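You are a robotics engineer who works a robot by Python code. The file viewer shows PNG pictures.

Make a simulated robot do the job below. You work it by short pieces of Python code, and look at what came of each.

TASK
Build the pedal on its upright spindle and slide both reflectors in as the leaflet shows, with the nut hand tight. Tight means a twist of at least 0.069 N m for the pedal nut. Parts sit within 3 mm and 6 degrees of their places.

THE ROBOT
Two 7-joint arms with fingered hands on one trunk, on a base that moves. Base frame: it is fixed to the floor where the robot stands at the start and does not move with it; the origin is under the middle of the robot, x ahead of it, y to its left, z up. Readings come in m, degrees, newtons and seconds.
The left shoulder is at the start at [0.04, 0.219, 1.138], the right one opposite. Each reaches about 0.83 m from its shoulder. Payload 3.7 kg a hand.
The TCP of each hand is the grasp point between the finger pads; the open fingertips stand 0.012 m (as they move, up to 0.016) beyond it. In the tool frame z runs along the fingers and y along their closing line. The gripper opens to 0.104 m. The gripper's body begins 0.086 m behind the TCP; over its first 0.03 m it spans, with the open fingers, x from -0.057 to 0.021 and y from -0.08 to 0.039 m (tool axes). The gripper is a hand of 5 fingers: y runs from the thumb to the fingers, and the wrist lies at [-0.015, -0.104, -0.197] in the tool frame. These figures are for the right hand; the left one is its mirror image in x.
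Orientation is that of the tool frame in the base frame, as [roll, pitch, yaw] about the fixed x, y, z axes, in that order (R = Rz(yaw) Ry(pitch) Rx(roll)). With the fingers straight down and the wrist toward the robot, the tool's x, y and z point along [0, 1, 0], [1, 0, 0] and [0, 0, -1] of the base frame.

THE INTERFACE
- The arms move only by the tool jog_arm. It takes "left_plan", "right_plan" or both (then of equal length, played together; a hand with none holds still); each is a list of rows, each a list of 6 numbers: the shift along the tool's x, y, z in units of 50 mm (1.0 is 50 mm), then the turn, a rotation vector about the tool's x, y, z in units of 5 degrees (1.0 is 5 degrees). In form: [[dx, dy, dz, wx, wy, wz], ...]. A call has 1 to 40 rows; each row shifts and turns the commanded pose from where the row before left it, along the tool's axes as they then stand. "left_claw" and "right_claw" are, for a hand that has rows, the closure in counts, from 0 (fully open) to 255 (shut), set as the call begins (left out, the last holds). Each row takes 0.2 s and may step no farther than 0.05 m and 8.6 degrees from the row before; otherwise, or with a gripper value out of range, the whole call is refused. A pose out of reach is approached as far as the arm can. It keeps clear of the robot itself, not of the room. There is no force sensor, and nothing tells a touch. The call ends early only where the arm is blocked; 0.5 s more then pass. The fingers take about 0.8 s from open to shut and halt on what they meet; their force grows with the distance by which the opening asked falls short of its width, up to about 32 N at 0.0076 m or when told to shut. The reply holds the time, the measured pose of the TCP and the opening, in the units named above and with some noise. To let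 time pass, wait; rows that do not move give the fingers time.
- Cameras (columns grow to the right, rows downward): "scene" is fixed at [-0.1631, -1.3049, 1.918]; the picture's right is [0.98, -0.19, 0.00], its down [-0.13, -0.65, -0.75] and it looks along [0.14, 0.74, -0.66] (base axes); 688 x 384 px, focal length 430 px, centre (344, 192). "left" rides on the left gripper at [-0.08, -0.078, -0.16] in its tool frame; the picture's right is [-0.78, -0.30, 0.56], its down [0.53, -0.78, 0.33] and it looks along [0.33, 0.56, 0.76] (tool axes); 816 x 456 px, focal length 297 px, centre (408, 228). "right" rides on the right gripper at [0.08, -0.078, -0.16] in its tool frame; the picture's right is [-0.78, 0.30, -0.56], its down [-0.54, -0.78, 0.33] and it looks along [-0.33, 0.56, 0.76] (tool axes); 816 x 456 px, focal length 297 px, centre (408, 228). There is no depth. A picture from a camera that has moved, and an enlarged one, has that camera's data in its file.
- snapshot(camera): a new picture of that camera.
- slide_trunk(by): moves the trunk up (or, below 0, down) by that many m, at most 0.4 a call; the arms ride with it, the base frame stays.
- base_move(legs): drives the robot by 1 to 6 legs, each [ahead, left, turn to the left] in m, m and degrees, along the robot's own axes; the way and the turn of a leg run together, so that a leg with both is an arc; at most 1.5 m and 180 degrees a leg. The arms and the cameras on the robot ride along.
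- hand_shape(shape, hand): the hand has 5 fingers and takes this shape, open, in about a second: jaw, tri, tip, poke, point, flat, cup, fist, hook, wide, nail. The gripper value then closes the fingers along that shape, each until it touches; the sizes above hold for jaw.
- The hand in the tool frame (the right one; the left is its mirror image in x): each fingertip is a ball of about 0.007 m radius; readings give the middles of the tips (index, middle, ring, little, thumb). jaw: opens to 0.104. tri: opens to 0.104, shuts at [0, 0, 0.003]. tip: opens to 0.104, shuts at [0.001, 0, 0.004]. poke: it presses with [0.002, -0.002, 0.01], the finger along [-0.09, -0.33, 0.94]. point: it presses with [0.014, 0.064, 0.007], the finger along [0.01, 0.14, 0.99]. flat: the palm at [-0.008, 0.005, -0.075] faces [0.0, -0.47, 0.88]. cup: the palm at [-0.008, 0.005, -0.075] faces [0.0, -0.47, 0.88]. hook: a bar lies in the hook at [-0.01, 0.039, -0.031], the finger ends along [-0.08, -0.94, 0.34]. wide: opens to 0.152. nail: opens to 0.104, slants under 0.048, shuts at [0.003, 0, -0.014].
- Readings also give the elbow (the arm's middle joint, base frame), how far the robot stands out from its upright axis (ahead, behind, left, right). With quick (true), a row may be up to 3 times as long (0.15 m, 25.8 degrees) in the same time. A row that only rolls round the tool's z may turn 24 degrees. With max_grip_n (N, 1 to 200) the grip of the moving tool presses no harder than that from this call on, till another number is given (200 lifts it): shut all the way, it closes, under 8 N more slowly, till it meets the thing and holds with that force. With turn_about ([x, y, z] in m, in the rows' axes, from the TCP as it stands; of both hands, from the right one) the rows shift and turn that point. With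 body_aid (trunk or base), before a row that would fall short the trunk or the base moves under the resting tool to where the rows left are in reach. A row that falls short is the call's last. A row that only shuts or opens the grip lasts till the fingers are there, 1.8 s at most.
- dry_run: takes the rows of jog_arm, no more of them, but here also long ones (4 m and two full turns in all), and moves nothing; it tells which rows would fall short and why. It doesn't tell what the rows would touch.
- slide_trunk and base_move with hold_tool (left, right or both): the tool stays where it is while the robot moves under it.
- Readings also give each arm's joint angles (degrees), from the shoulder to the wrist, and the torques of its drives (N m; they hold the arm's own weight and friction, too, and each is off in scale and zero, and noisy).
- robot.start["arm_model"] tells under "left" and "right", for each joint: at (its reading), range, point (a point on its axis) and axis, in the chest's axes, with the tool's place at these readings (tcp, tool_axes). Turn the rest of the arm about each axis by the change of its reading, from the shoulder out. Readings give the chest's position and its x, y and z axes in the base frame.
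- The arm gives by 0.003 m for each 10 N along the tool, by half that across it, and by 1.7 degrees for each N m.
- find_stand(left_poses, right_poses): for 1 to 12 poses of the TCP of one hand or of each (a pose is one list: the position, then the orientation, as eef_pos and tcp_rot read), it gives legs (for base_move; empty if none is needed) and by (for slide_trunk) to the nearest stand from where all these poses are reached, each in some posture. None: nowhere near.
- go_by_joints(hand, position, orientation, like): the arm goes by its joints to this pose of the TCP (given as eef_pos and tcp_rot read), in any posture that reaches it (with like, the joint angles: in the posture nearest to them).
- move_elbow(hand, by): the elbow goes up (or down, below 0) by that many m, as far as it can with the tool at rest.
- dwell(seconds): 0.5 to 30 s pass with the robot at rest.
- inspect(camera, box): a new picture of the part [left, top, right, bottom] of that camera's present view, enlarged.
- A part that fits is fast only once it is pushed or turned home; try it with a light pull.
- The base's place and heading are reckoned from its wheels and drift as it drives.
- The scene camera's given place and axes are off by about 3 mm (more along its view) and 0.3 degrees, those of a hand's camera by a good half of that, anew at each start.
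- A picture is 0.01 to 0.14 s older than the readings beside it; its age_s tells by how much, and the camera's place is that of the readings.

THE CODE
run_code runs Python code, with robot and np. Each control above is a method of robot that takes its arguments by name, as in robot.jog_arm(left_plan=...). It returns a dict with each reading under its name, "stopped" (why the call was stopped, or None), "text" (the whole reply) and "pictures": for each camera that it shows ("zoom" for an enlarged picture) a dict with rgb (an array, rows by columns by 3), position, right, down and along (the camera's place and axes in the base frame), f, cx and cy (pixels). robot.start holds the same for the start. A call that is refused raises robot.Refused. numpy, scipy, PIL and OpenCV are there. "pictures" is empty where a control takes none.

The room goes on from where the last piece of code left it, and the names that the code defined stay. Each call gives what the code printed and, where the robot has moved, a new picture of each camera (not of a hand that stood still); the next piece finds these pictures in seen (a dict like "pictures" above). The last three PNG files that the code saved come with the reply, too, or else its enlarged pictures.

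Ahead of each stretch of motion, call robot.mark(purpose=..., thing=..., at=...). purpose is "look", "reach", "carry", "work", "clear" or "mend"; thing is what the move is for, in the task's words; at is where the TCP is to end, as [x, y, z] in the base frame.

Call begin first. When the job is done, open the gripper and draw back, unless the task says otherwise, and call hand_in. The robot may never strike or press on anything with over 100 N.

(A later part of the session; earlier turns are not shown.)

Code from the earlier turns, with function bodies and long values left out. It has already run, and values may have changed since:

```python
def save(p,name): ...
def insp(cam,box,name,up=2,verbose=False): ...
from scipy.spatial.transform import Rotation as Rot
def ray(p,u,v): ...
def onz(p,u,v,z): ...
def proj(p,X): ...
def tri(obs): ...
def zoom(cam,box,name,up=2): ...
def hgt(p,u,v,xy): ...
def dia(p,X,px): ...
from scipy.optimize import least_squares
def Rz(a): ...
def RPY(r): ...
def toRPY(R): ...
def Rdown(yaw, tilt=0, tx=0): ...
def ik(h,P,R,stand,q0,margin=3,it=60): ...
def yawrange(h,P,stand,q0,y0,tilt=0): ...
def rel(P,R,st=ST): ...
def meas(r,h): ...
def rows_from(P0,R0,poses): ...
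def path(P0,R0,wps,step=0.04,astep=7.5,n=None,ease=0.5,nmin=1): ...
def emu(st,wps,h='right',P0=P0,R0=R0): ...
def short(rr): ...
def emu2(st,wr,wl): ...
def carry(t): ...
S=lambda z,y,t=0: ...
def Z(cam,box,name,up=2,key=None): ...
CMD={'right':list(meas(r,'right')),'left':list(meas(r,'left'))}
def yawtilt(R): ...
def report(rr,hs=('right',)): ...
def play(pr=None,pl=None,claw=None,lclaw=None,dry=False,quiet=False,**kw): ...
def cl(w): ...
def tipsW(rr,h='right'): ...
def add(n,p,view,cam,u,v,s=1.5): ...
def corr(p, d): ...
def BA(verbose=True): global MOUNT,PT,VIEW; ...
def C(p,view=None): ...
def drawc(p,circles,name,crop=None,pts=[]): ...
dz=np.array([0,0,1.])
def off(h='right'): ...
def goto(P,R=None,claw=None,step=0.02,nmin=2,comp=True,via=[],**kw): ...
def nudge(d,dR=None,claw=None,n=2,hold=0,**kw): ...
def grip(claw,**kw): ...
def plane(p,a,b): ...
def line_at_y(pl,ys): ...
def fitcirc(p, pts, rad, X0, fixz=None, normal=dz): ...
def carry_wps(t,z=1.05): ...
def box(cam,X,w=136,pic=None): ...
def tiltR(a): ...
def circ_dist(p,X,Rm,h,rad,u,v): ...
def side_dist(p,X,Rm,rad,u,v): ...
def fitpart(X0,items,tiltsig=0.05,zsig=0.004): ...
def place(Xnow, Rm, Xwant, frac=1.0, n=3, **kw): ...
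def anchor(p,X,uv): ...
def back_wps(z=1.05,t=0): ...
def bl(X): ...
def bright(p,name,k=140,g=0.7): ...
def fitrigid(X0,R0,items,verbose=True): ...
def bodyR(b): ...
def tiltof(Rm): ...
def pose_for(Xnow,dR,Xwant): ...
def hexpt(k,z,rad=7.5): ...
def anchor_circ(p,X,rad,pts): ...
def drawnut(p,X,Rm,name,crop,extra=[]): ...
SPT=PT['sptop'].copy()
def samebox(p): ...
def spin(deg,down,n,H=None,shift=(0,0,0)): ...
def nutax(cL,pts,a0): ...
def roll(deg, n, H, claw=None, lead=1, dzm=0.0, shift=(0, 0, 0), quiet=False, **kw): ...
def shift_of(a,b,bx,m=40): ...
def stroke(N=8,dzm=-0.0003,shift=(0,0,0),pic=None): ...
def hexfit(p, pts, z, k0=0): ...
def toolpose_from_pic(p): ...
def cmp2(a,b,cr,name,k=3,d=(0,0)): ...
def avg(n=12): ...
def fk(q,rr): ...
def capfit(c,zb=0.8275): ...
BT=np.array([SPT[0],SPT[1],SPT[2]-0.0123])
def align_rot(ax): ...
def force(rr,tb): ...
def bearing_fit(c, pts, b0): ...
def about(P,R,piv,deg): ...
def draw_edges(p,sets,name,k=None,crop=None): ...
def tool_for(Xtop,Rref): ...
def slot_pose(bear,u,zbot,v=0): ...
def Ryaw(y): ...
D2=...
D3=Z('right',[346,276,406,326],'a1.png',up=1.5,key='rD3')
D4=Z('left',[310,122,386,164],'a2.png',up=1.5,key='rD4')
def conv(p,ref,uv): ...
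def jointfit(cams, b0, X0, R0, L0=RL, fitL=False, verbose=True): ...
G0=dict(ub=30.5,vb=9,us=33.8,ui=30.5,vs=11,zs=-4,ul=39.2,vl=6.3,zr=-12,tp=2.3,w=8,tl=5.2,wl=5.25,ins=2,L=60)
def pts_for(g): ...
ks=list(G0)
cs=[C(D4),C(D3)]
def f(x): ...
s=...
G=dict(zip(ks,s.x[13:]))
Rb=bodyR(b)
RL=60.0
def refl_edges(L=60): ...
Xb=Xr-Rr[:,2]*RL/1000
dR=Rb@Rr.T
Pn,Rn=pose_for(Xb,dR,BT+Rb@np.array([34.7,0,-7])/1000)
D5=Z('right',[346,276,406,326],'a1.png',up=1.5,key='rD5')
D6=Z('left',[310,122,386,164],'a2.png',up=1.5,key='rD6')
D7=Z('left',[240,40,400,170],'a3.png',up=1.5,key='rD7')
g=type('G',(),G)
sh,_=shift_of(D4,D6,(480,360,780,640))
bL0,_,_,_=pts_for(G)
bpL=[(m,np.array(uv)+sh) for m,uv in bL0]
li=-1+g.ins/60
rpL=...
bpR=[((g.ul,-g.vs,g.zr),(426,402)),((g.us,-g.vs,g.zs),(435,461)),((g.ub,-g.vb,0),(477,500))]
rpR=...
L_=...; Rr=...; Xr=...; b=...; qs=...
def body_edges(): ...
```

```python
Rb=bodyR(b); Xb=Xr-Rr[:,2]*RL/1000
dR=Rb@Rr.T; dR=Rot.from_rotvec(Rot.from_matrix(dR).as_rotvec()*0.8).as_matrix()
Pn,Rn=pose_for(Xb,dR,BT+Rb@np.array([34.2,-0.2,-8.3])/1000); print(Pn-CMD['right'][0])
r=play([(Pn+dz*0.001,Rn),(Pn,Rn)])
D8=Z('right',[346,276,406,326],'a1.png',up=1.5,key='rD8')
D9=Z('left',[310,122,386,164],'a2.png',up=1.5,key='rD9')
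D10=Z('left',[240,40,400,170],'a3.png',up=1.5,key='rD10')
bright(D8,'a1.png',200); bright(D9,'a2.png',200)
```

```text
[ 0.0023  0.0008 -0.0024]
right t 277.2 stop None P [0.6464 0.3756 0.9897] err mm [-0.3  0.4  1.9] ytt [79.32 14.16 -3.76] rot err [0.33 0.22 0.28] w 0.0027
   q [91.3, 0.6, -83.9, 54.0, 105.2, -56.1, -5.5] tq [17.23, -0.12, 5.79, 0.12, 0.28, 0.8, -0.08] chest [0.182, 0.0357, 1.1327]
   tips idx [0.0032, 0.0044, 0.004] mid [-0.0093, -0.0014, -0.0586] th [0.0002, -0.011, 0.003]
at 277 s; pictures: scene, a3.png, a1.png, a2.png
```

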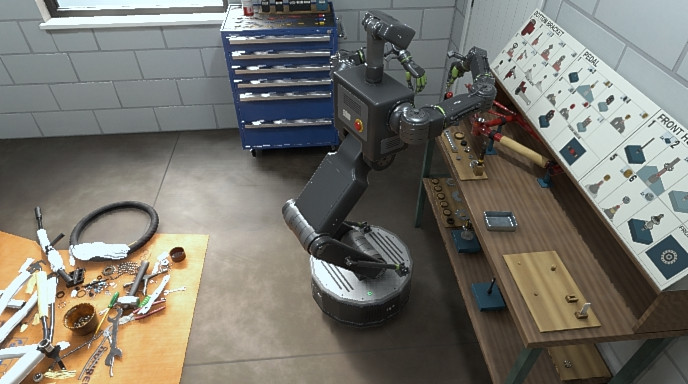

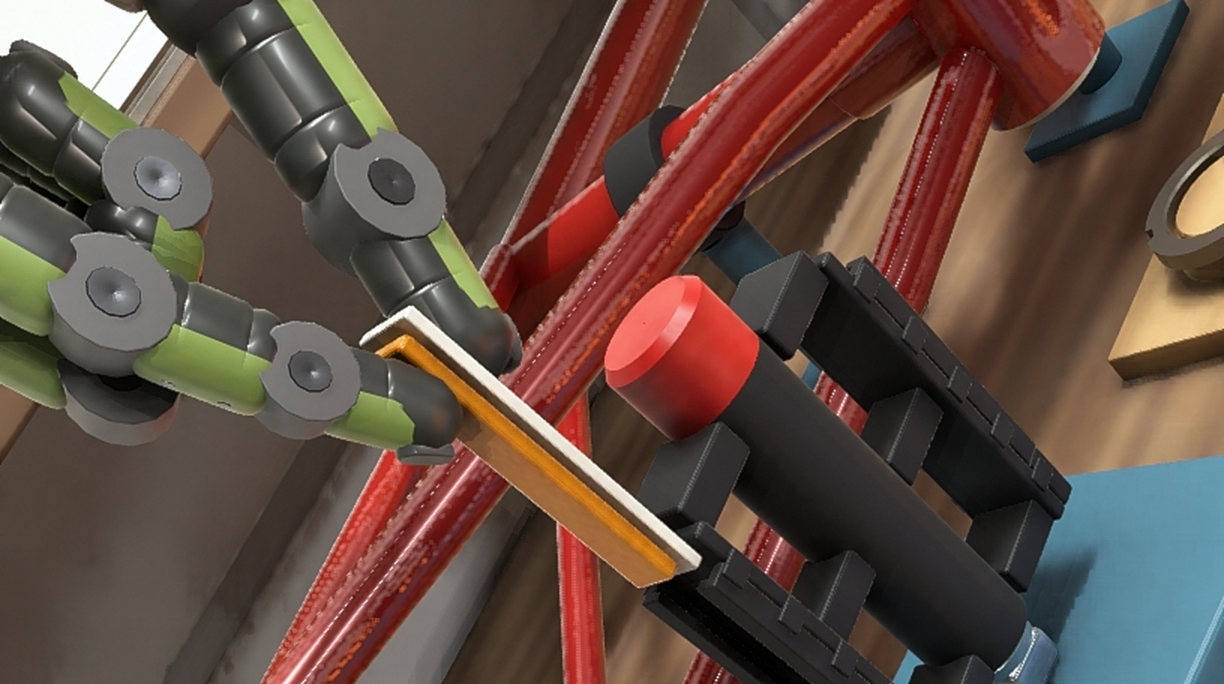

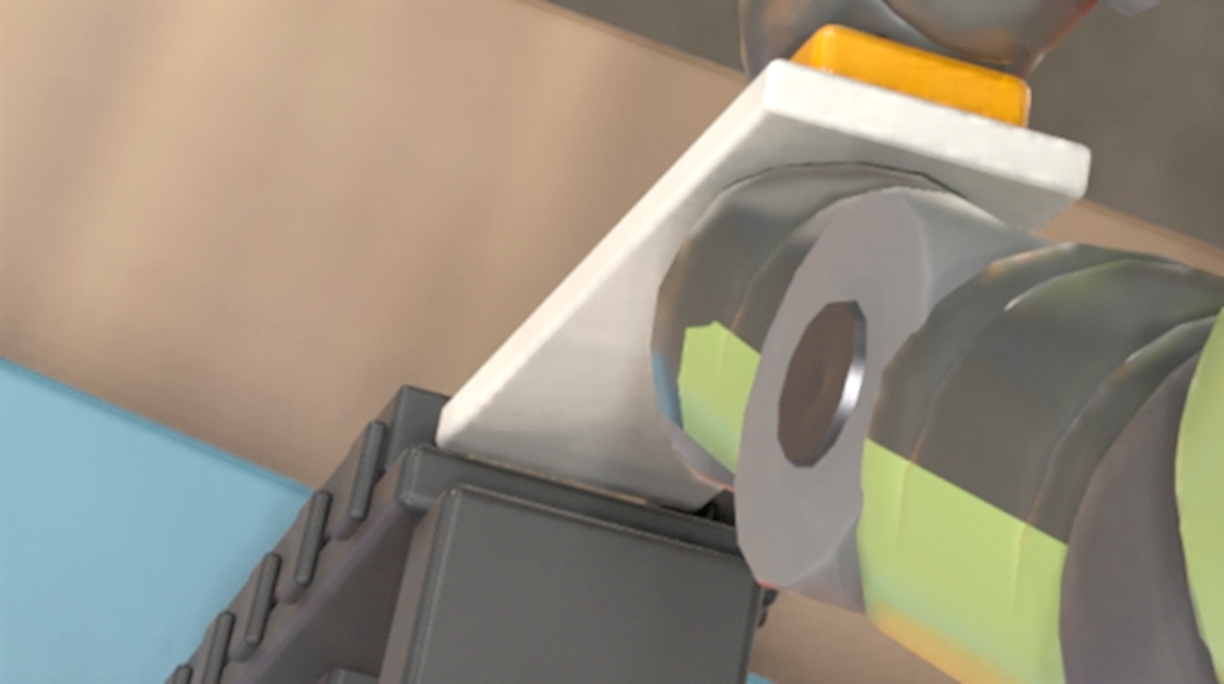

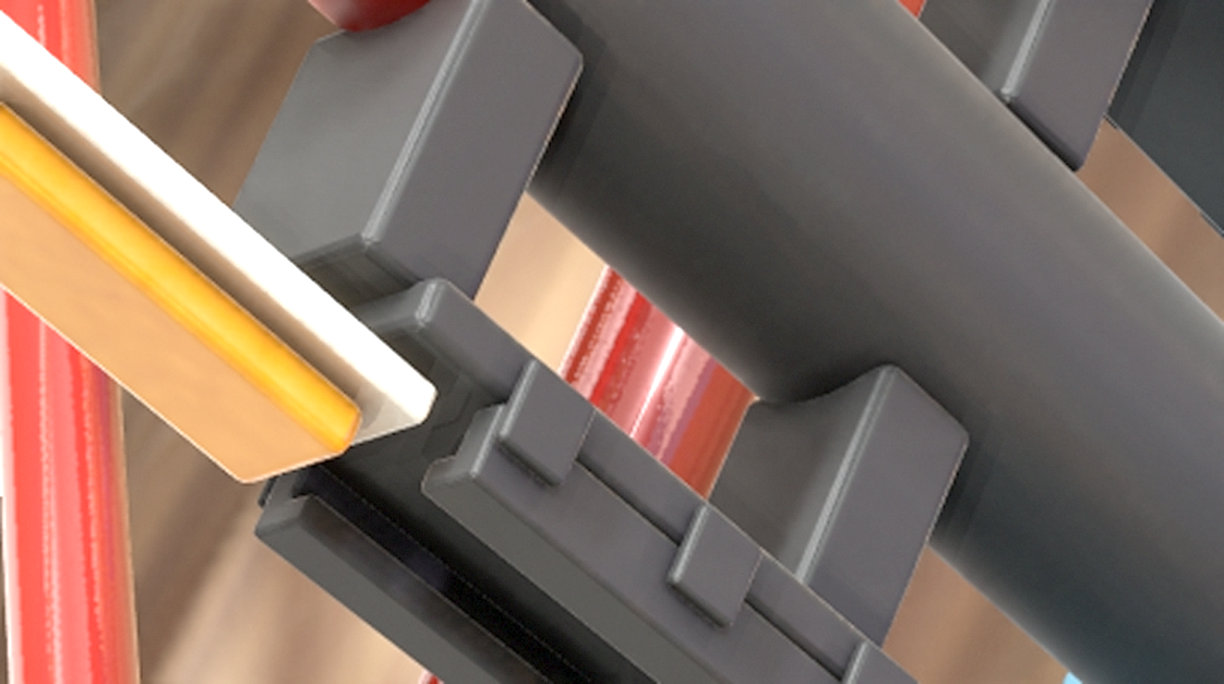

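```python
sh,_=shift_of(D4,D9,(480,360,780,640)); print(sh)
bpL=[(m,np.array(uv)+sh) for m,uv in bL0]
rpL=[((0,-g.w,-1),(439,388)),((g.tp,-g.w,-1),(425,421)),((g.tl,-g.wl,li),(345,452)),((g.tl,g.wl,li),(246,484)),((0,-g.w,0),conv(D10,D9,(411,305))),((g.tp,g.w,0),conv(D10,D9,(359,343)))]
bpR=[((g.ul,-g.vs,g.zr),(403,384)),((g.us,-g.vs,g.zs),(409,443)),((g.ub,-g.vb,0),(451,483))]
rpR=[((g.tp,-g.w,0),(772,58)),((0,-g.w,0),(764,108)),((g.tp,g.w,0),(1091,148)),((0,g.w,0),(1085,197)),((g.tl,-g.wl,-g.ins/60),(826,22)),((g.tl,g.wl,-g.ins/60),(1032,82)),((0,-g.w,-1),(435,445))]
b,Xr,Rr,L_,qs=jointfit([(C(D9),bpL,rpL),(C(D8),bpR,rpR)],87.3,BT+bodyR(87.3)@np.array([0.0345,0,0.052]),bodyR(87.3),L0=60)
```

```text
[ 0.126  -6.9397]
res [ 2.  2. -0.  1.  2.  1. -1.  0. -2. -1.  4. -1. -1.  1.  0. -3. -1.  1.  1. -2. -2. -0.  0.  2. -1.  1. -1. -1. -2. -1.  1. -3. -0.  3.  2. -1.  1.  0. -1.
  0.  2. -0.  1. -2.  0.  1. -0. -0. -1.  1. -2.  0. -2.  2.]
cam shifts mm [-1.2  0.7  0.6  0.7 -0.1 -1.6] L 60.0
bearing 87.1 back-face top (u,v,z) [33.24 -0.57 51.97] bottom [35.19 -1.32 -7.99] twist about z 1.5 lean u,v deg [-1.9  0.7]
at 277 s; pictures: none, as the robot has not moved
```

```python
Rb=bodyR(b); Xb=Xr-Rr[:,2]*RL/1000
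dR=Rb@Rr.T
Pn,Rn=pose_for(Xb,dR,BT+Rb@np.array([33.4,0.2,-8.0])/1000); print(Pn-CMD['right'][0])
robot.mark(purpose='carry',thing='first reflector',at=[float(Pn[0]),float(Pn[1]),0.957])
r=play([(Pn,Rn),(Pn-dz*0.001,Rn),(Pn-dz*0.0035,Rn),(Pn-dz*0.0065,Rn)])
D11=Z('right',[346,276,406,326],'a1.png',up=1.5,key='rD11')
D12=Z('left',[310,122,386,164],'a2.png',up=1.5,key='rD12')
D13=Z('left',[240,40,400,170],'a3.png',up=1.5,key='rD13')
bright(D11,'a1.png',200); bright(D12,'a2.png',200)
```

```text
[ 0.001  -0.0001 -0.0001]
right t 278.5 stop None P [0.6486 0.3742 0.9819] err mm [ 0.9 -0.8  0.8] ytt [77.91 13.21 -1.61] rot err [-0.12  0.36  0.36] w 0.0022
   q [91.8, -0.1, -85.3, 53.7, 103.7, -56.6, -2.9] tq [17.05, -0.22, 5.74, 0.08, 0.19, 0.74, -0.11] chest [0.182, 0.0359, 1.1327]
   tips idx [0.0032, 0.0044, 0.004] mid [-0.0093, -0.0014, -0.0586] th [0.0027, -0.0112, 0.0029]
at 278 s; pictures: scene, right, a3.png, a1.png, a2.png
```

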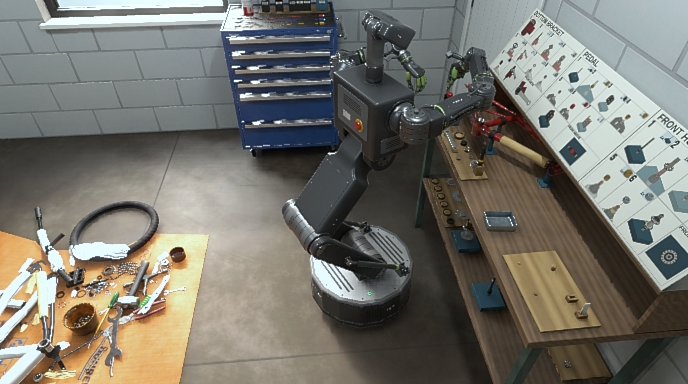

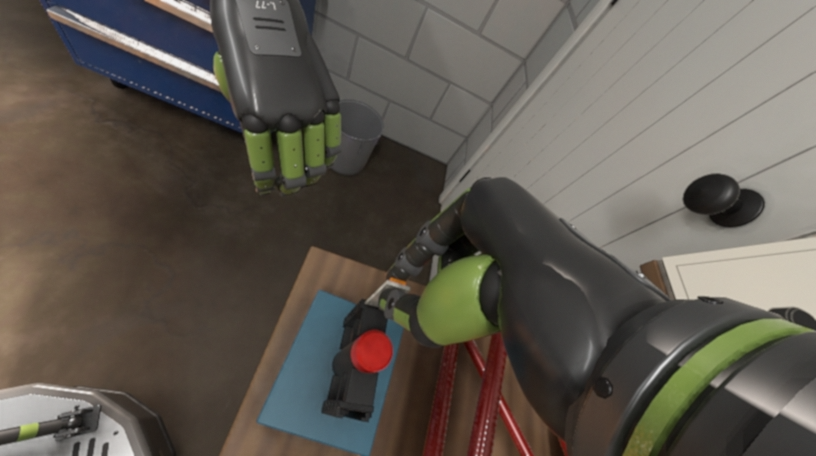

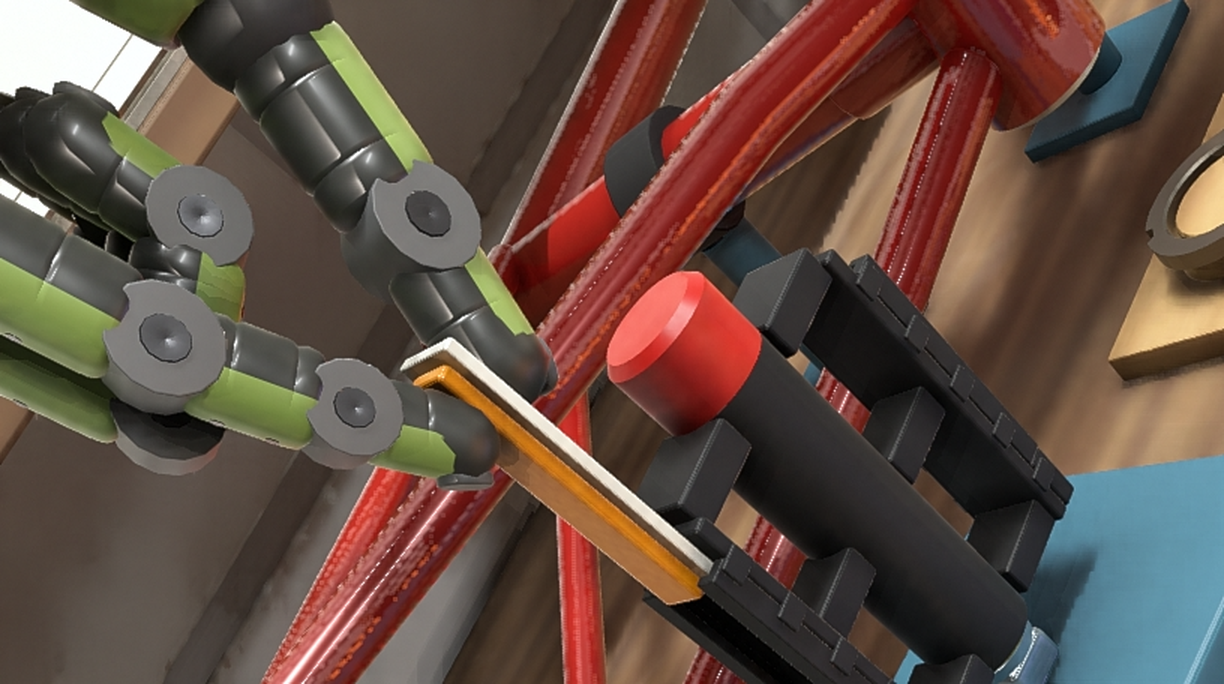

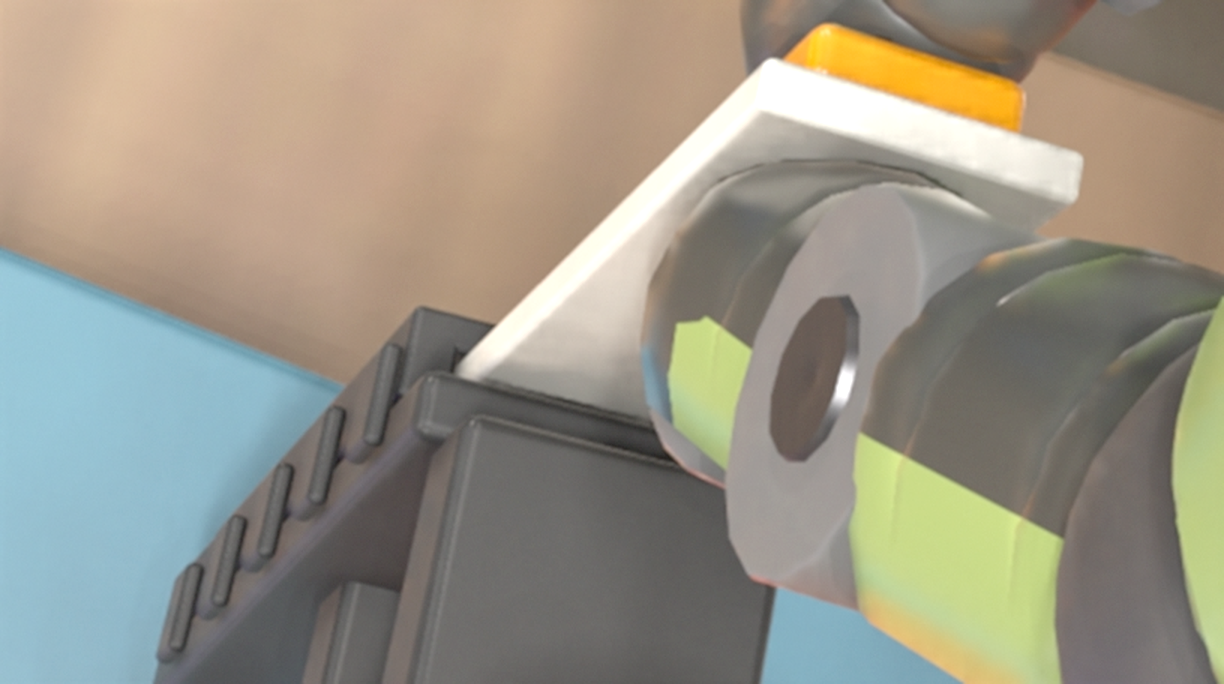

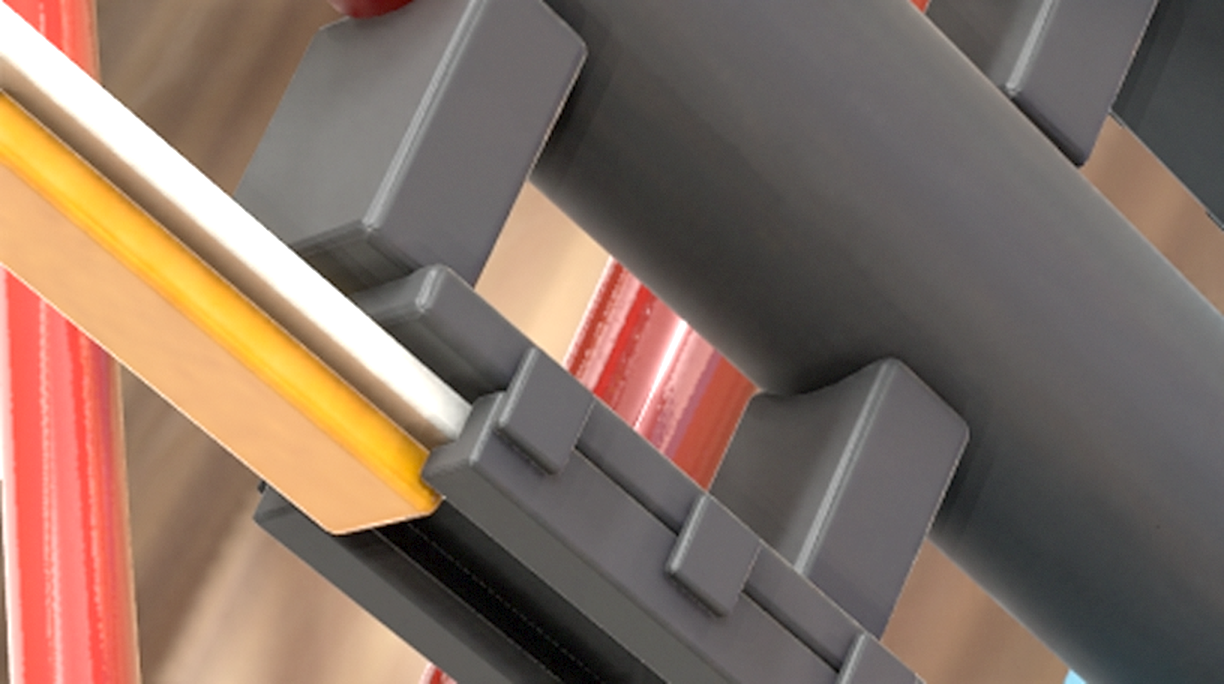

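```python
sh,_=shift_of(D4,D12,(480,360,780,640)); print(sh)
bpL=[(m,np.array(uv)+sh) for m,uv in bL0[:9]]+[((0,0,15.8),conv(D13,D12,(649,320))),((-g.ub,-g.vb,0),conv(D13,D12,(805,247)))]
rpL=[((g.tl,-g.wl,li),(433,513)),((g.tl,g.wl,li),(335,535)),((0,-g.w,0),conv(D13,D12,(452,336))),((g.tp,g.w,0),conv(D13,D12,(399,369)))]
bpR=[((g.ul,-g.vs,g.zr),(418,304)),((g.us,-g.vs,g.zs),(425,369)),((g.ub,-g.vb,0),(472,413))]
rpR=[((g.tp,-g.w,0),(769,56)),((0,-g.w,0),(758,106)),((g.tp,g.w,0),(1085,154)),((0,g.w,0),(1077,203)),((g.tl,-g.wl,-g.ins/60),(824,21)),((g.tl,g.wl,-g.ins/60),(1027,86))]
b,Xr,Rr,L_,qs=jointfit([(C(D12),bpL,rpL),(C(D11),bpR,rpR)],87.3,BT+bodyR(87.3)@np.array([0.0345,0,0.046]),bodyR(87.3),L0=60)
```

```text
[  3.0374 -15.1294]
res [ 2.  1. -1.  1.  3. -0. -0. -1. -3. -1.  5. -2. -1.  1. -0. -2. -2.  1.  0.  5.  1. -2.  0.  0. -1. -1. -1. -1.  1.  2.  1. -1.  2.  0. -2. -0. -0.  0.  0.
 -1.  1.  1.  0.  0. -2.  0. -0. -0.]
cam shifts mm [-0.6  0.7  0.1  1.   1.  -0.7] L 60.0
bearing 87.2 back-face top (u,v,z) [33.03 -0.3  44.76] bottom [ 34.14  -0.05 -15.23] twist about z -1.3 lean u,v deg [-1.1 -0.2]
at 278 s; pictures: none, as the robot has not moved
```

```python
P,R=CMD['right']; Rb=bodyR(b); o=off()
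P1=P+Rb[:,0]*0.0011
ps=[(P1-dz*0.004,R),(P1-dz*0.009,R)]
pv=SPT-np.array([0.0005,-0.0005,0])
for z,a in ((0.013,1.5),(0.017,3.8),(0.020,6.0),(0.021,7.0)): ps.append(about(P1-dz*z,R,pv,-a))
r=play(ps)
D14=Z('left',[270,70,430,200],'a1.png',up=1.5,key='rD14')
r=grip(cl(0.016))
D15=Z('left',[270,70,430,200],'a2.png',up=1.5,key='rD15')
D16=Z('right',[316,244,452,340],'a3.png',up=1.5,key='rD16')
```

```text
right t 280.3 stop None P [0.6523 0.3746 0.9614] err mm [-0.2 -0.6  1.3] ytt [70.69 13.11 -1.71] rot err [-0.02  0.25  0.14] w 0.0022
   q [91.2, 1.5, -88.9, 58.5, 97.9, -51.3, 8.8] tq [17.91, 0.66, 6.31, 0.34, 0.16, 0.79, -0.1] chest [0.182, 0.0357, 1.1327]
   tips idx [0.0032, 0.0044, 0.004] mid [-0.0093, -0.0014, -0.0586] th [0.0027, -0.0112, 0.0029]
right t 281.6 stop None P [0.6521 0.3748 0.9615] err mm [-0.4 -0.4  1.4] ytt [70.69 13.21 -1.71] rot err [0.02 0.34 0.14] w 0.0162
   q [91.2, 1.5, -88.9, 58.5, 97.9, -51.3, 8.8] tq [17.43, 0.25, 6.03, 0.11, 0.1, 0.8, -0.05] chest [0.1819, 0.0358, 1.1327]
   tips idx [0.0012, 0.0151, 0.0043] mid [-0.0086, -0.0029, -0.0514] th [-0.0003, -0.016, 0.0025]
at 282 s; pictures: scene, right, a1.png, a2.png, a3.png
```

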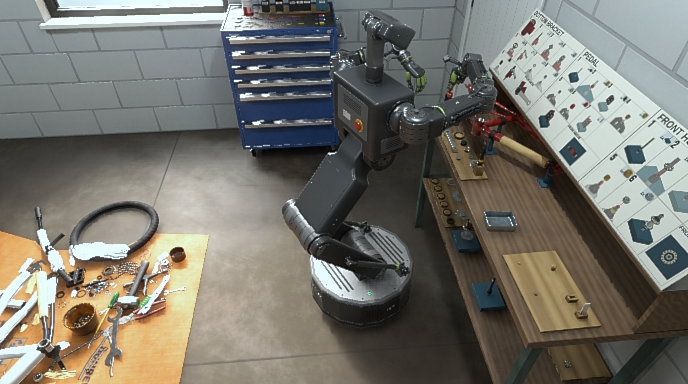

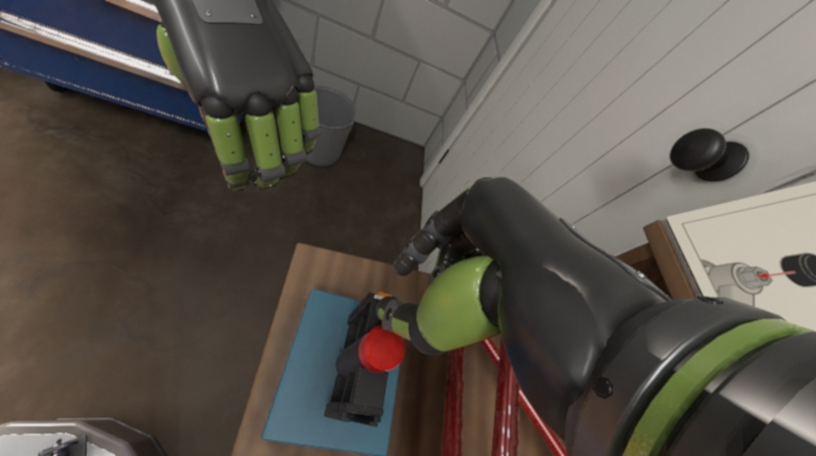

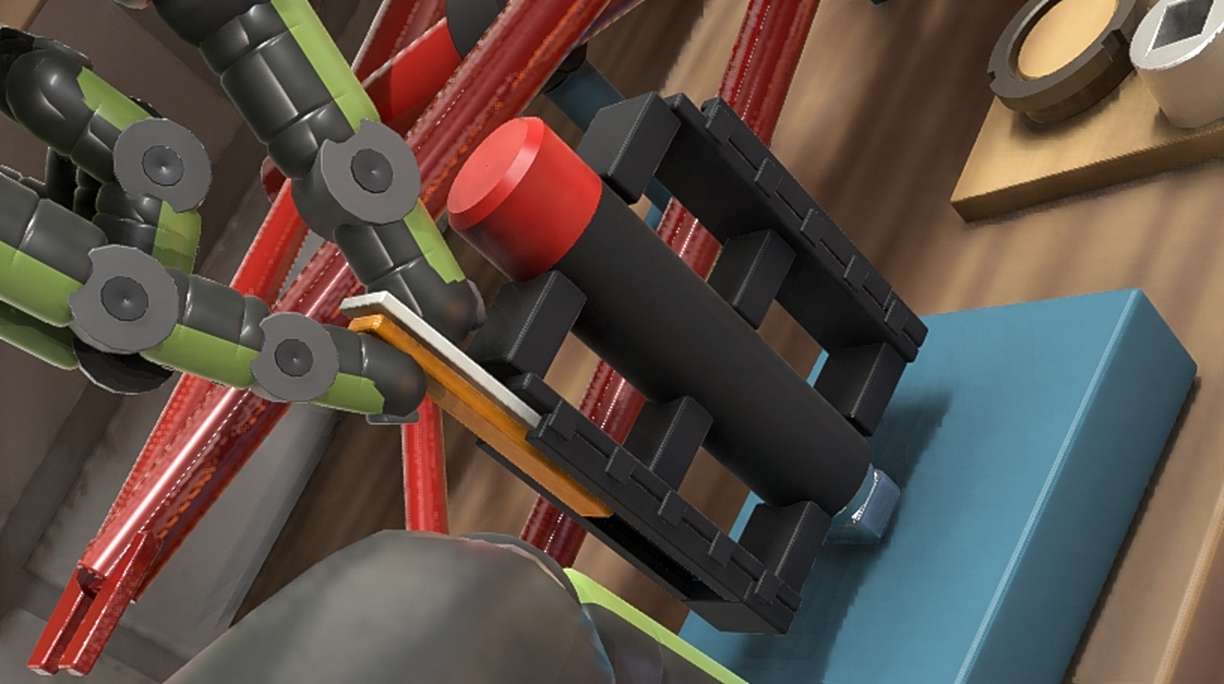

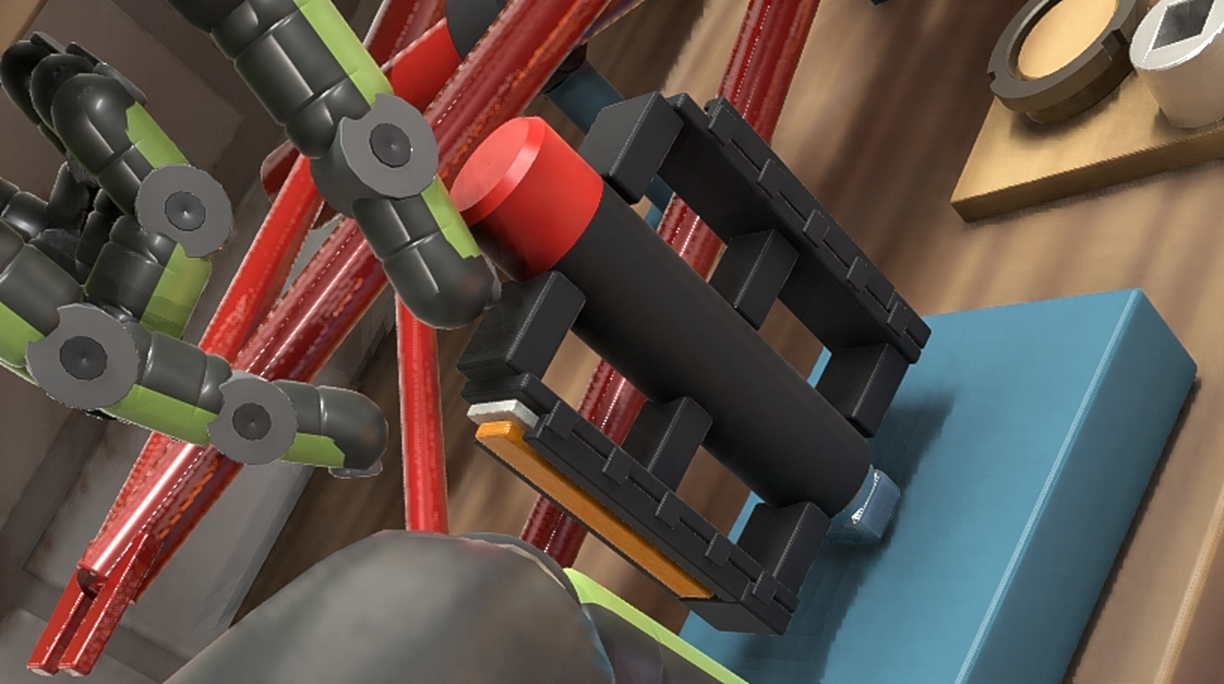

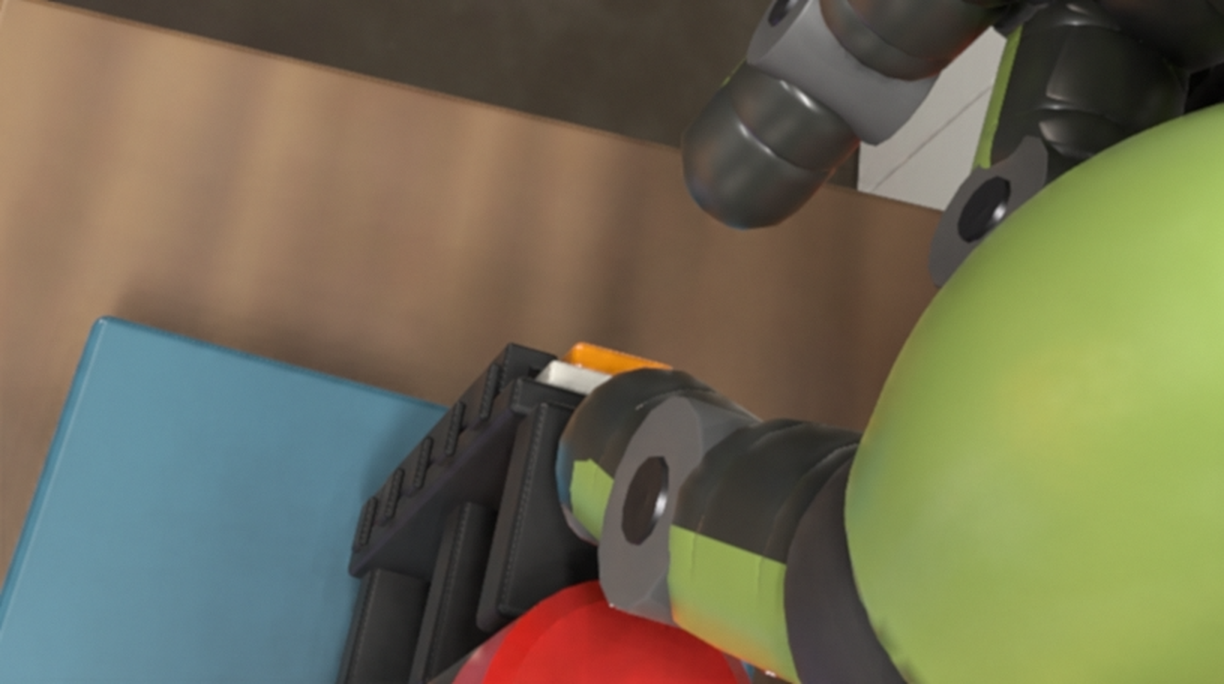

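```python
D17=Z('left',[330,130,398,168],'a1.png',up=1.5,key='rD17')
D18=Z('left',[360,165,428,203],'a2.png',up=1.5,key='rD18')
bright(D17,'a1.png',170); bright(D18,'a2.png',150)
```

```text
at 282 s; pictures: a1.png, a2.png
```

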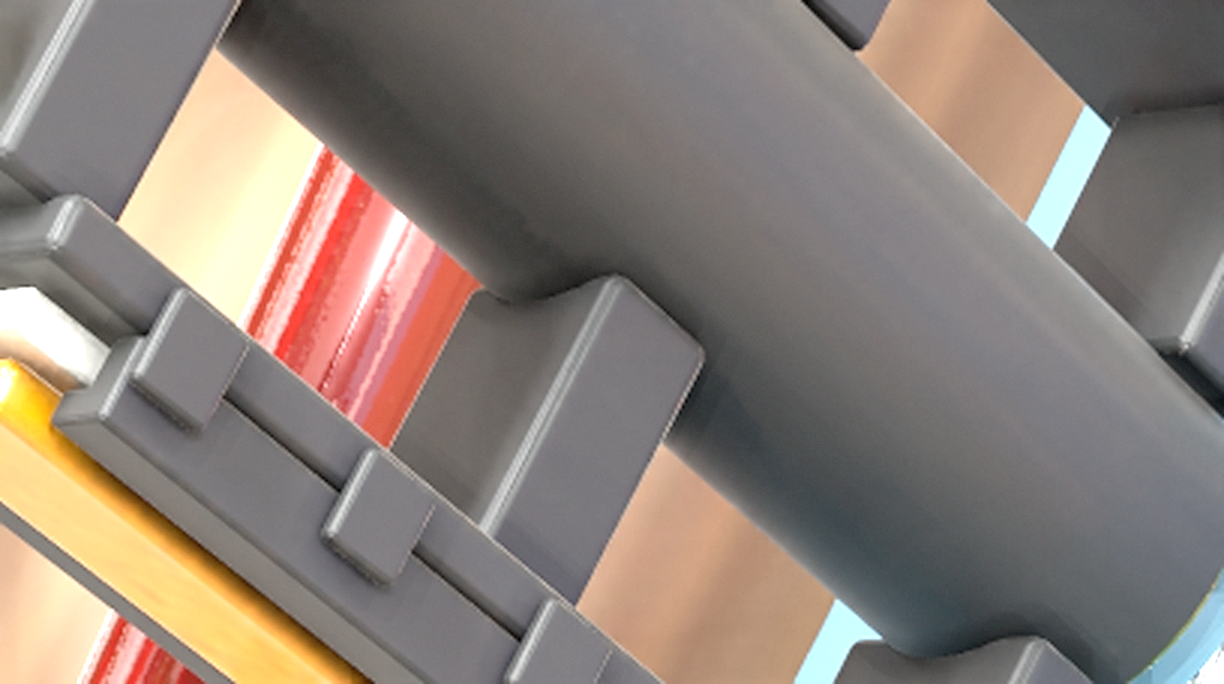

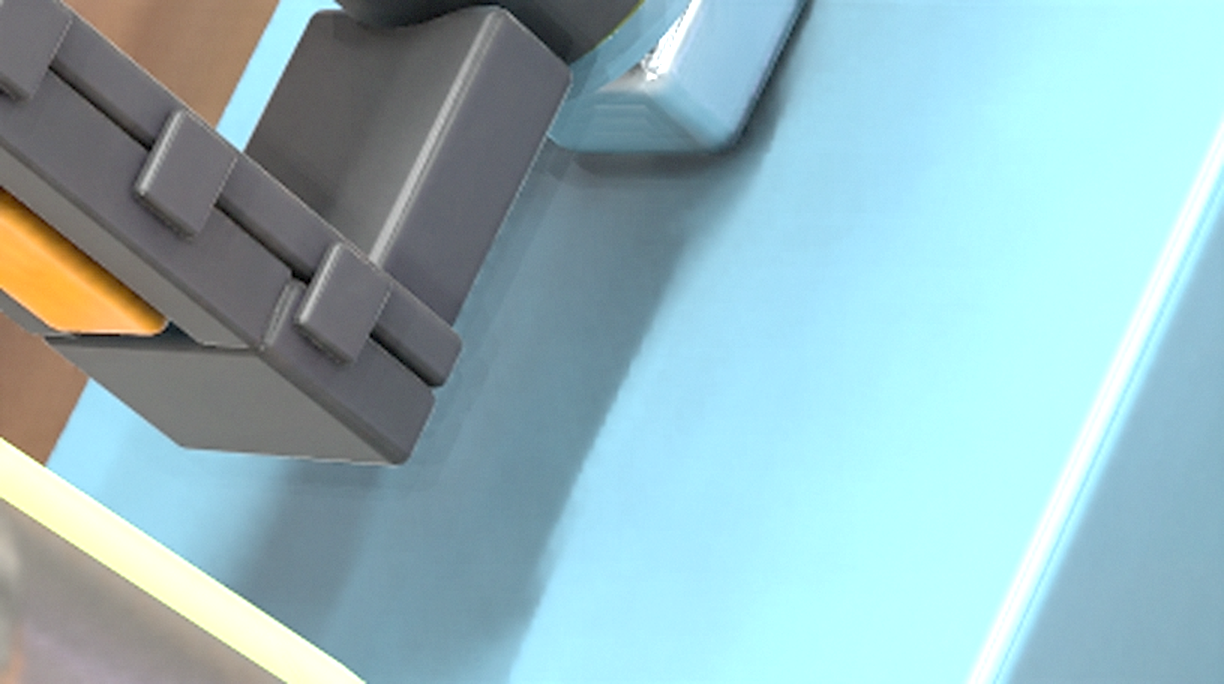

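```python
pts=[((g.us,-g.vs,g.zs),(52,242)),((g.ui,-g.vs,g.zs),(77,194)),((g.ul,-g.vs,g.zr),(101,418)),((g.ul,-g.vl,g.zr),(52,422)),((0,0,15.8),conv(D15,D17,(492,166))),((-g.ub,-g.vb,0),conv(D15,D17,(657,91))),((g.ub,g.vb,0),conv(D15,D17,(457,365))),((g.ub,-g.vb,0),conv(D15,D17,(508,359))),((-g.ul,-g.vs,g.zr),conv(D15,D17,(719,95)))]
b,q=bearing_fit(C(D17),pts,80); Rb=bodyR(b)
def zof(q,uv,u,v): X=BT+Rb@np.array([u,v,0])/1000; Y=hgt(q,*uv,X[:2]); return np.round(Rb.T@(Y-BT)*1000,2)
for nm,p_,uv,u,v in (('stop near',D18,(262,349),39.2,-11.2),('stop far',D18,(47,338),39.2,11.2),('lens bottom near',D18,(162,335),39.9,-5.2),('lens bottom far',D18,(62,332),39.9,5.2),('plate top',D17,(33,287),34.1,-7.9),('lens top',D15,(508,433),39.9,-5.2),('body bottom',D18,(401,465),39.2,-11.2)):
    print(nm,zof(q,conv(p_,D17,uv),u,v))
```

```text
bearing 80.3 shift mm [ 0.2 -0.2] [ 0.3 -3.1  1.6 -2.7  3.5 -2.7  1.9 -2.4 -6.9  2.1 -2.6 -1.3 -5.3  6.6 -4.  -0.  12.1  4. ]
stop near [ 39.25 -11.18 -65.79]
stop far [ 38.89  11.09 -66.28]
lens bottom near [ 40.17  -5.09 -63.1 ]
lens bottom far [ 40.11   5.28 -63.37]
plate top [34.69 -7.66 -5.74]
lens top [39.79 -5.24 -8.46]
body bottom [ 39.43 -11.11 -78.68]
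at 282 s; pictures: none, as the robot has not moved
```

```python
Pm,Rm=meas(r,'right'); P_,R_=toolpose_from_pic(D16)
th=np.array(r['right_fingertips'][4]); 
cr=C(D16); bb,qr=bearing_fit(cr,[((g.ul,-g.vs,g.zr),(510,343)),((g.us,-g.vs,g.zs),(516,377)),((g.ub,-g.vb,0),(540,402)),((11,-g.vb,0),(496,622))],80.3)
Tw=P_+R_@th+(qr['position']-cr['position'])
print('thumb (u,v,z): reading',np.round(Rb.T@(Pm+Rm@th-BT)*1000,1),'right cam',np.round(Rb.T@(Tw-BT)*1000,1))
o_,d_=ray(q,*conv(D15,D17,(452,292))); v0=(Rb.T@(Tw-BT))[1]; t=(v0-np.dot(o_-BT,Rb[:,1]))/np.dot(d_,Rb[:,1]); print('left cam',np.round(Rb.T@(o_+t*d_-BT)*1000,1))
```

```text
bearing 80.2 shift mm [0.4 0.3] [-2.   3.2 -0.6  4.5  0.5  2.8  1.9 -9.6]
thumb (u,v,z): reading [23.7 -0.6 14.5] right cam [23.4  0.2 15.1]
left cam [23.3  0.2 10.6]
at 282 s; pictures: none, as the robot has not moved
```

```python
tb=np.array(r['right_joint torques'])
P,R=CMD['right']; du=Rb[:,0]*0.0169
robot.mark(purpose='work',thing='first reflector',at=[float(x) for x in P+du-dz*0.016])
r=play([(P+du*0.45,R),(P+du*0.9-dz*0.003,R),(P+du-dz*0.009,R),(P+du-dz*0.013,R),(P+du-dz*0.016,R)]); force(r,tb)
D19=Z('left',[305,122,373,160],'a1.png',up=1.5,key='rD19'); bright(D19,'a1.png',170)
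D20=Z('right',[316,244,452,340],'a3.png',up=1.5,key='rD20')
```

```text
right t 283.0 stop None P [0.6553 0.3917 0.9494] err mm [-0.1 -0.2  5.3] ytt [70.64 13.22 -1.9 ] rot err [0.2  0.28 0.09] w 0.0163
   q [89.3, -2.7, -88.0, 51.6, 98.0, -51.2, 5.2] tq [14.02, -0.43, 3.57, 0.0, -0.21, 0.23, -0.21] chest [0.1827, 0.0357, 1.1331]
   tips idx [0.0012, 0.0151, 0.0043] mid [-0.0077, -0.0044, -0.0468] th [0.0008, -0.0145, 0.0037]
force on the work N [ 0.3  1.3 -7.2]
at 283 s; pictures: scene, right, a1.png, a3.png
```

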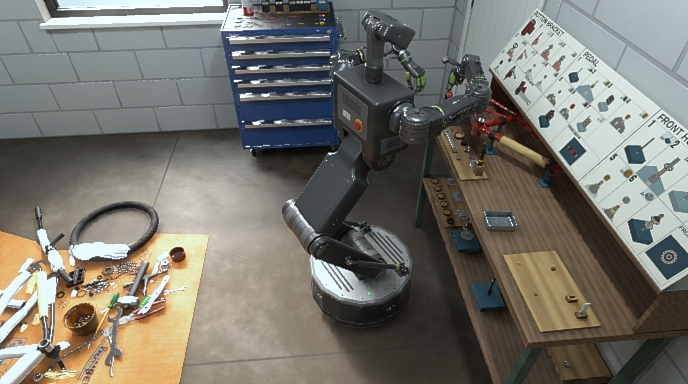

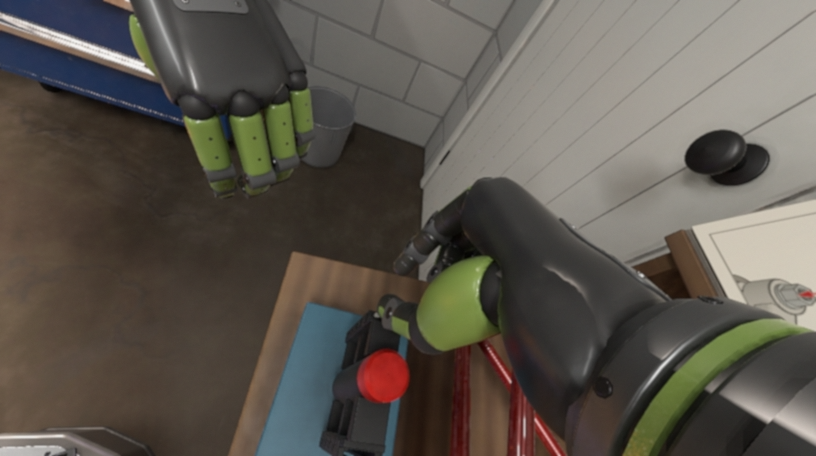

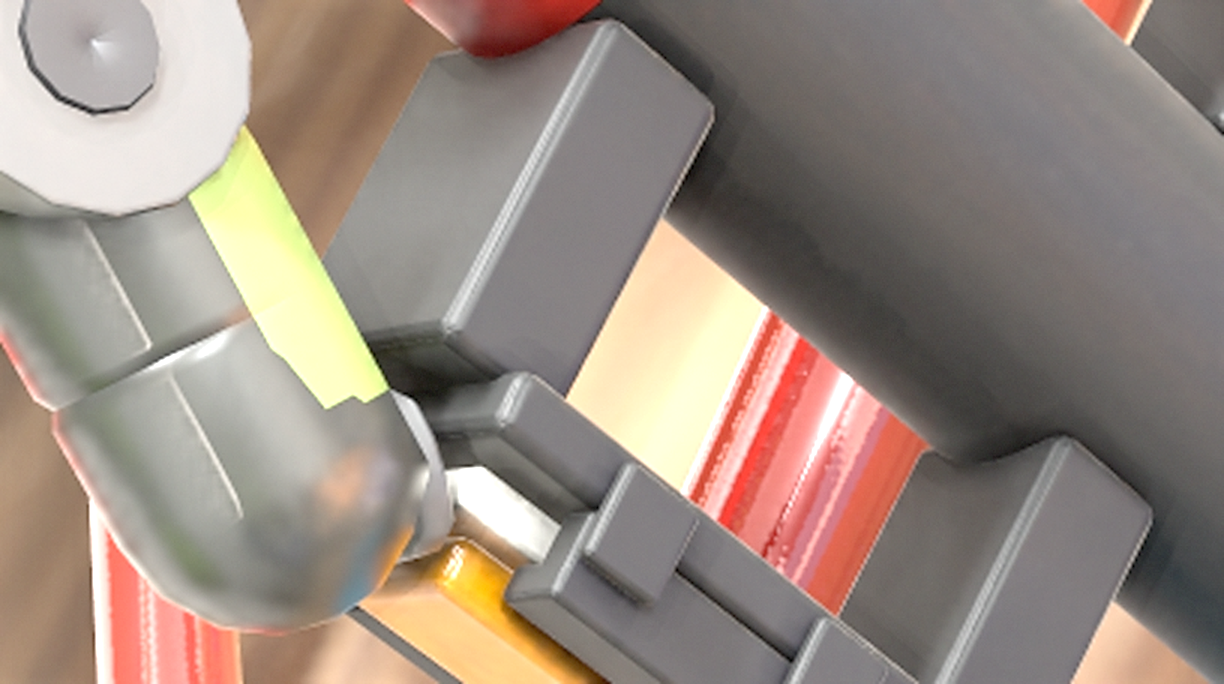

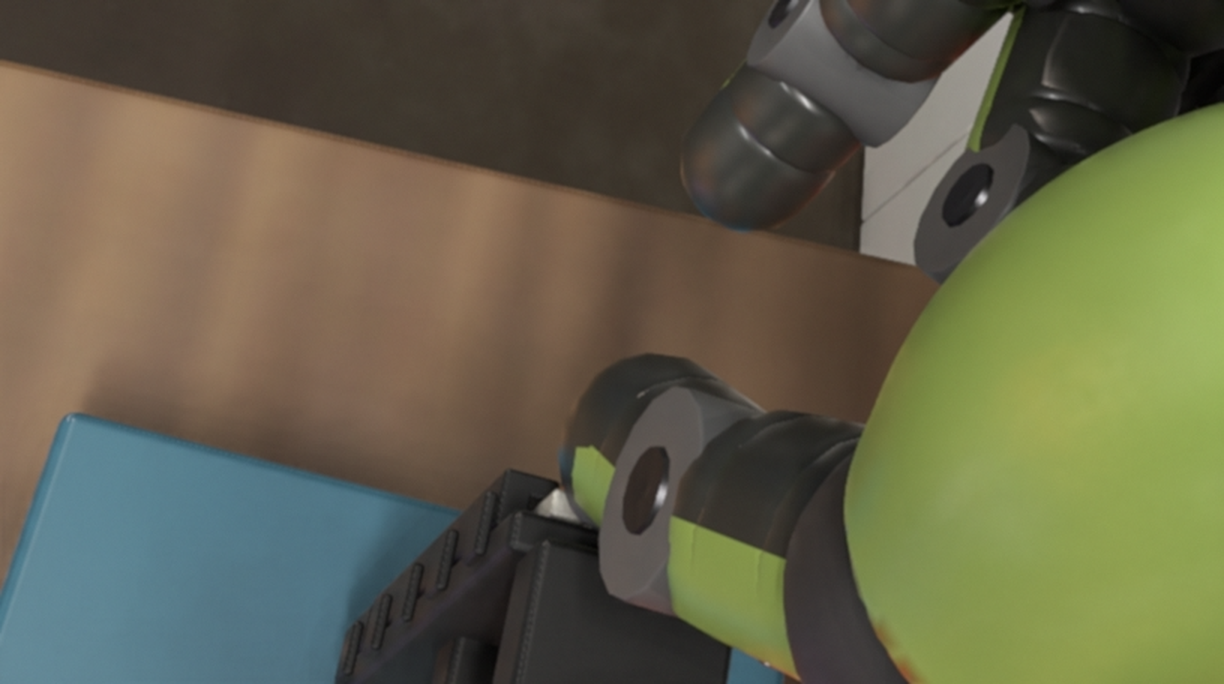

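```python
pts=[((g.us,-g.vs,g.zs),(501,420)),((g.ui,-g.vs,g.zs),(526,371)),((g.ul,-g.vs,g.zr),(551,597)),((g.ul,-g.vl,g.zr),(505,598)),((g.ub,-g.vb,0),(446,330))]
b2,q2=bearing_fit(C(D19),pts,80); Rb=bodyR(b2)
E=[((30.4,0,-3.85),(33.4,0,-3.85)),((33.4,0,-3.85),(33.4,0,-10)),((34.3,0,-10),(34.3,0,-5.8)),((34.3,0,-5.8),(36.7,0,-5.8)),((36.7,0,-5.8),(36.7,0,-8.1)),((36.7,0,-8.1),(40,0,-8.1)),((40,0,-8.1),(40,0,-14)),((20,0,0),(30.4,0,0)),((30.4,0,0),(30.4,0,-3.85))]
draw_edges(q2,[(BT,Rb,E,(255,0,0)),(BT,Rb,body_edges(),(0,255,0))],'a1.png',k=170)
Pm,Rm=meas(r,'right'); print(np.round(Rb.T@(Pm+Rm@np.array(r['right_fingertips'][4])-BT)*1000,1))
```

```text
bearing 80.3 shift mm [ 0.2 -1.4] [-0.9 -0.2  0.3  1.2  1.4 -1.7 -3.   1.3  2.2 -0.6]
[42.6 -1.3  1.5]
at 283 s; pictures: a1.png
```

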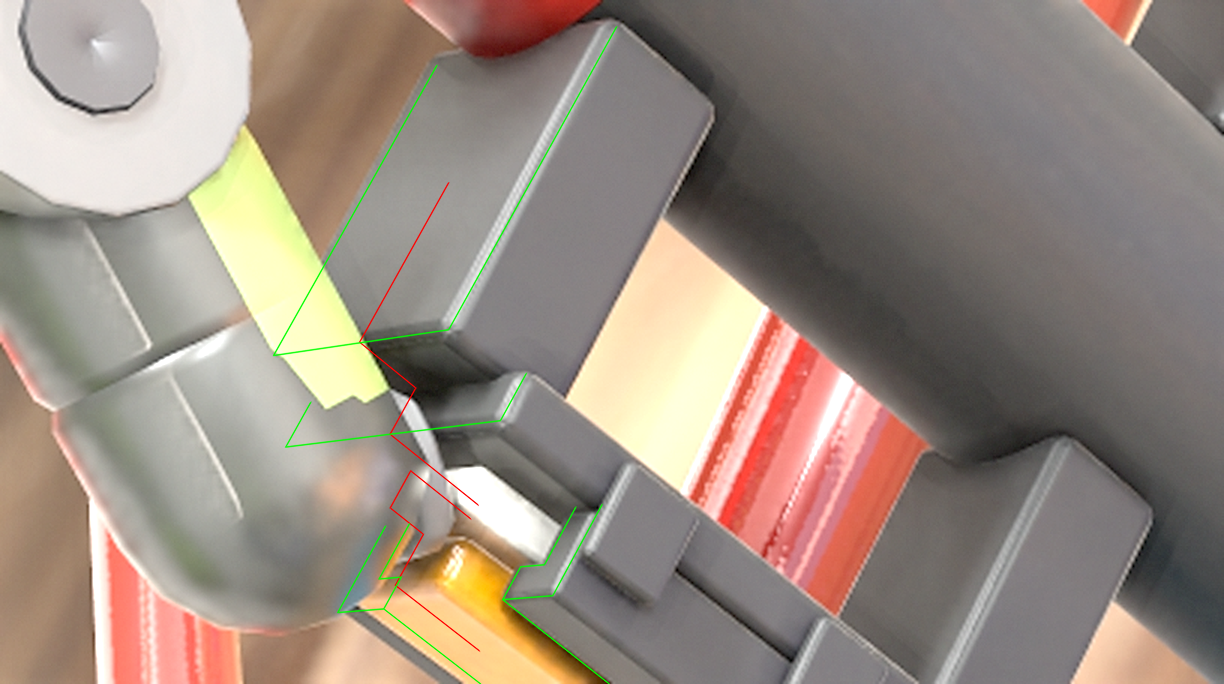

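```python
P,R=CMD['right']
RF2=np.array([0.6356,-0.7531,0.887])
oB=np.array([0.0028,-0.001,0.0025])
wp=[(P+dz*0.03,R),(P+np.array([0.003,-0.04,0.07]),Rdown(64,13)),((0.665,0.22,1.04),Rdown(45,12)),((0.675,0.08,1.045),Rdown(22,11)),((0.685,-0.10,1.045),Rdown(-5,11)),((0.665,-0.32,1.03),Rdown(-38,11)),((0.635,-0.57,0.98),Rdown(-74,13)),(RF2-oB+np.array([0,0.015,0.045]),Rdown(-94,15)),(RF2-oB+dz*0.020,Rdown(-96,15))]
ps=[(P+dz*0.005,R)]+path(P+dz*0.005,R,wp,step=0.045); print(len(ps))
if play(ps+[(RF2-oB-dz*0.006,Rdown(-96,15))],dry=True):
    robot.mark(purpose='reach',thing='second reflector',at=[float(x) for x in RF2-dz*0.005])
    r=play(ps,claw=cl(0.026))
    E1=Z('right',[326,254,462,330],'a1.png',up=1.5,key='rE1')
    E2=Z('left',[270,70,430,200],'a2.png',up=1.5,key='rE2')
```

```text
30
dry: every row is in reach
right t 289.5 stop None P [ 0.6355 -0.7545  0.9076] err mm [ 2.7 -2.4  3.1] ytt [-95.8  15.2   0. ] rot err [-0.02 -0.2   0.2 ] w 0.0248
   q [126.9, 108.6, -110.6, 53.1, 43.7, -66.7, 72.3] tq [-0.12, -11.26, 4.52, 2.3, -0.63, 0.61, 0.0] chest [0.1813, 0.0311, 1.1318]
   tips idx [-0.0011, 0.0197, 0.0046] mid [-0.0078, -0.0032, -0.0473] th [0.0005, -0.0212, 0.0025]
at 290 s; pictures: scene, right, a1.png, a2.png
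```

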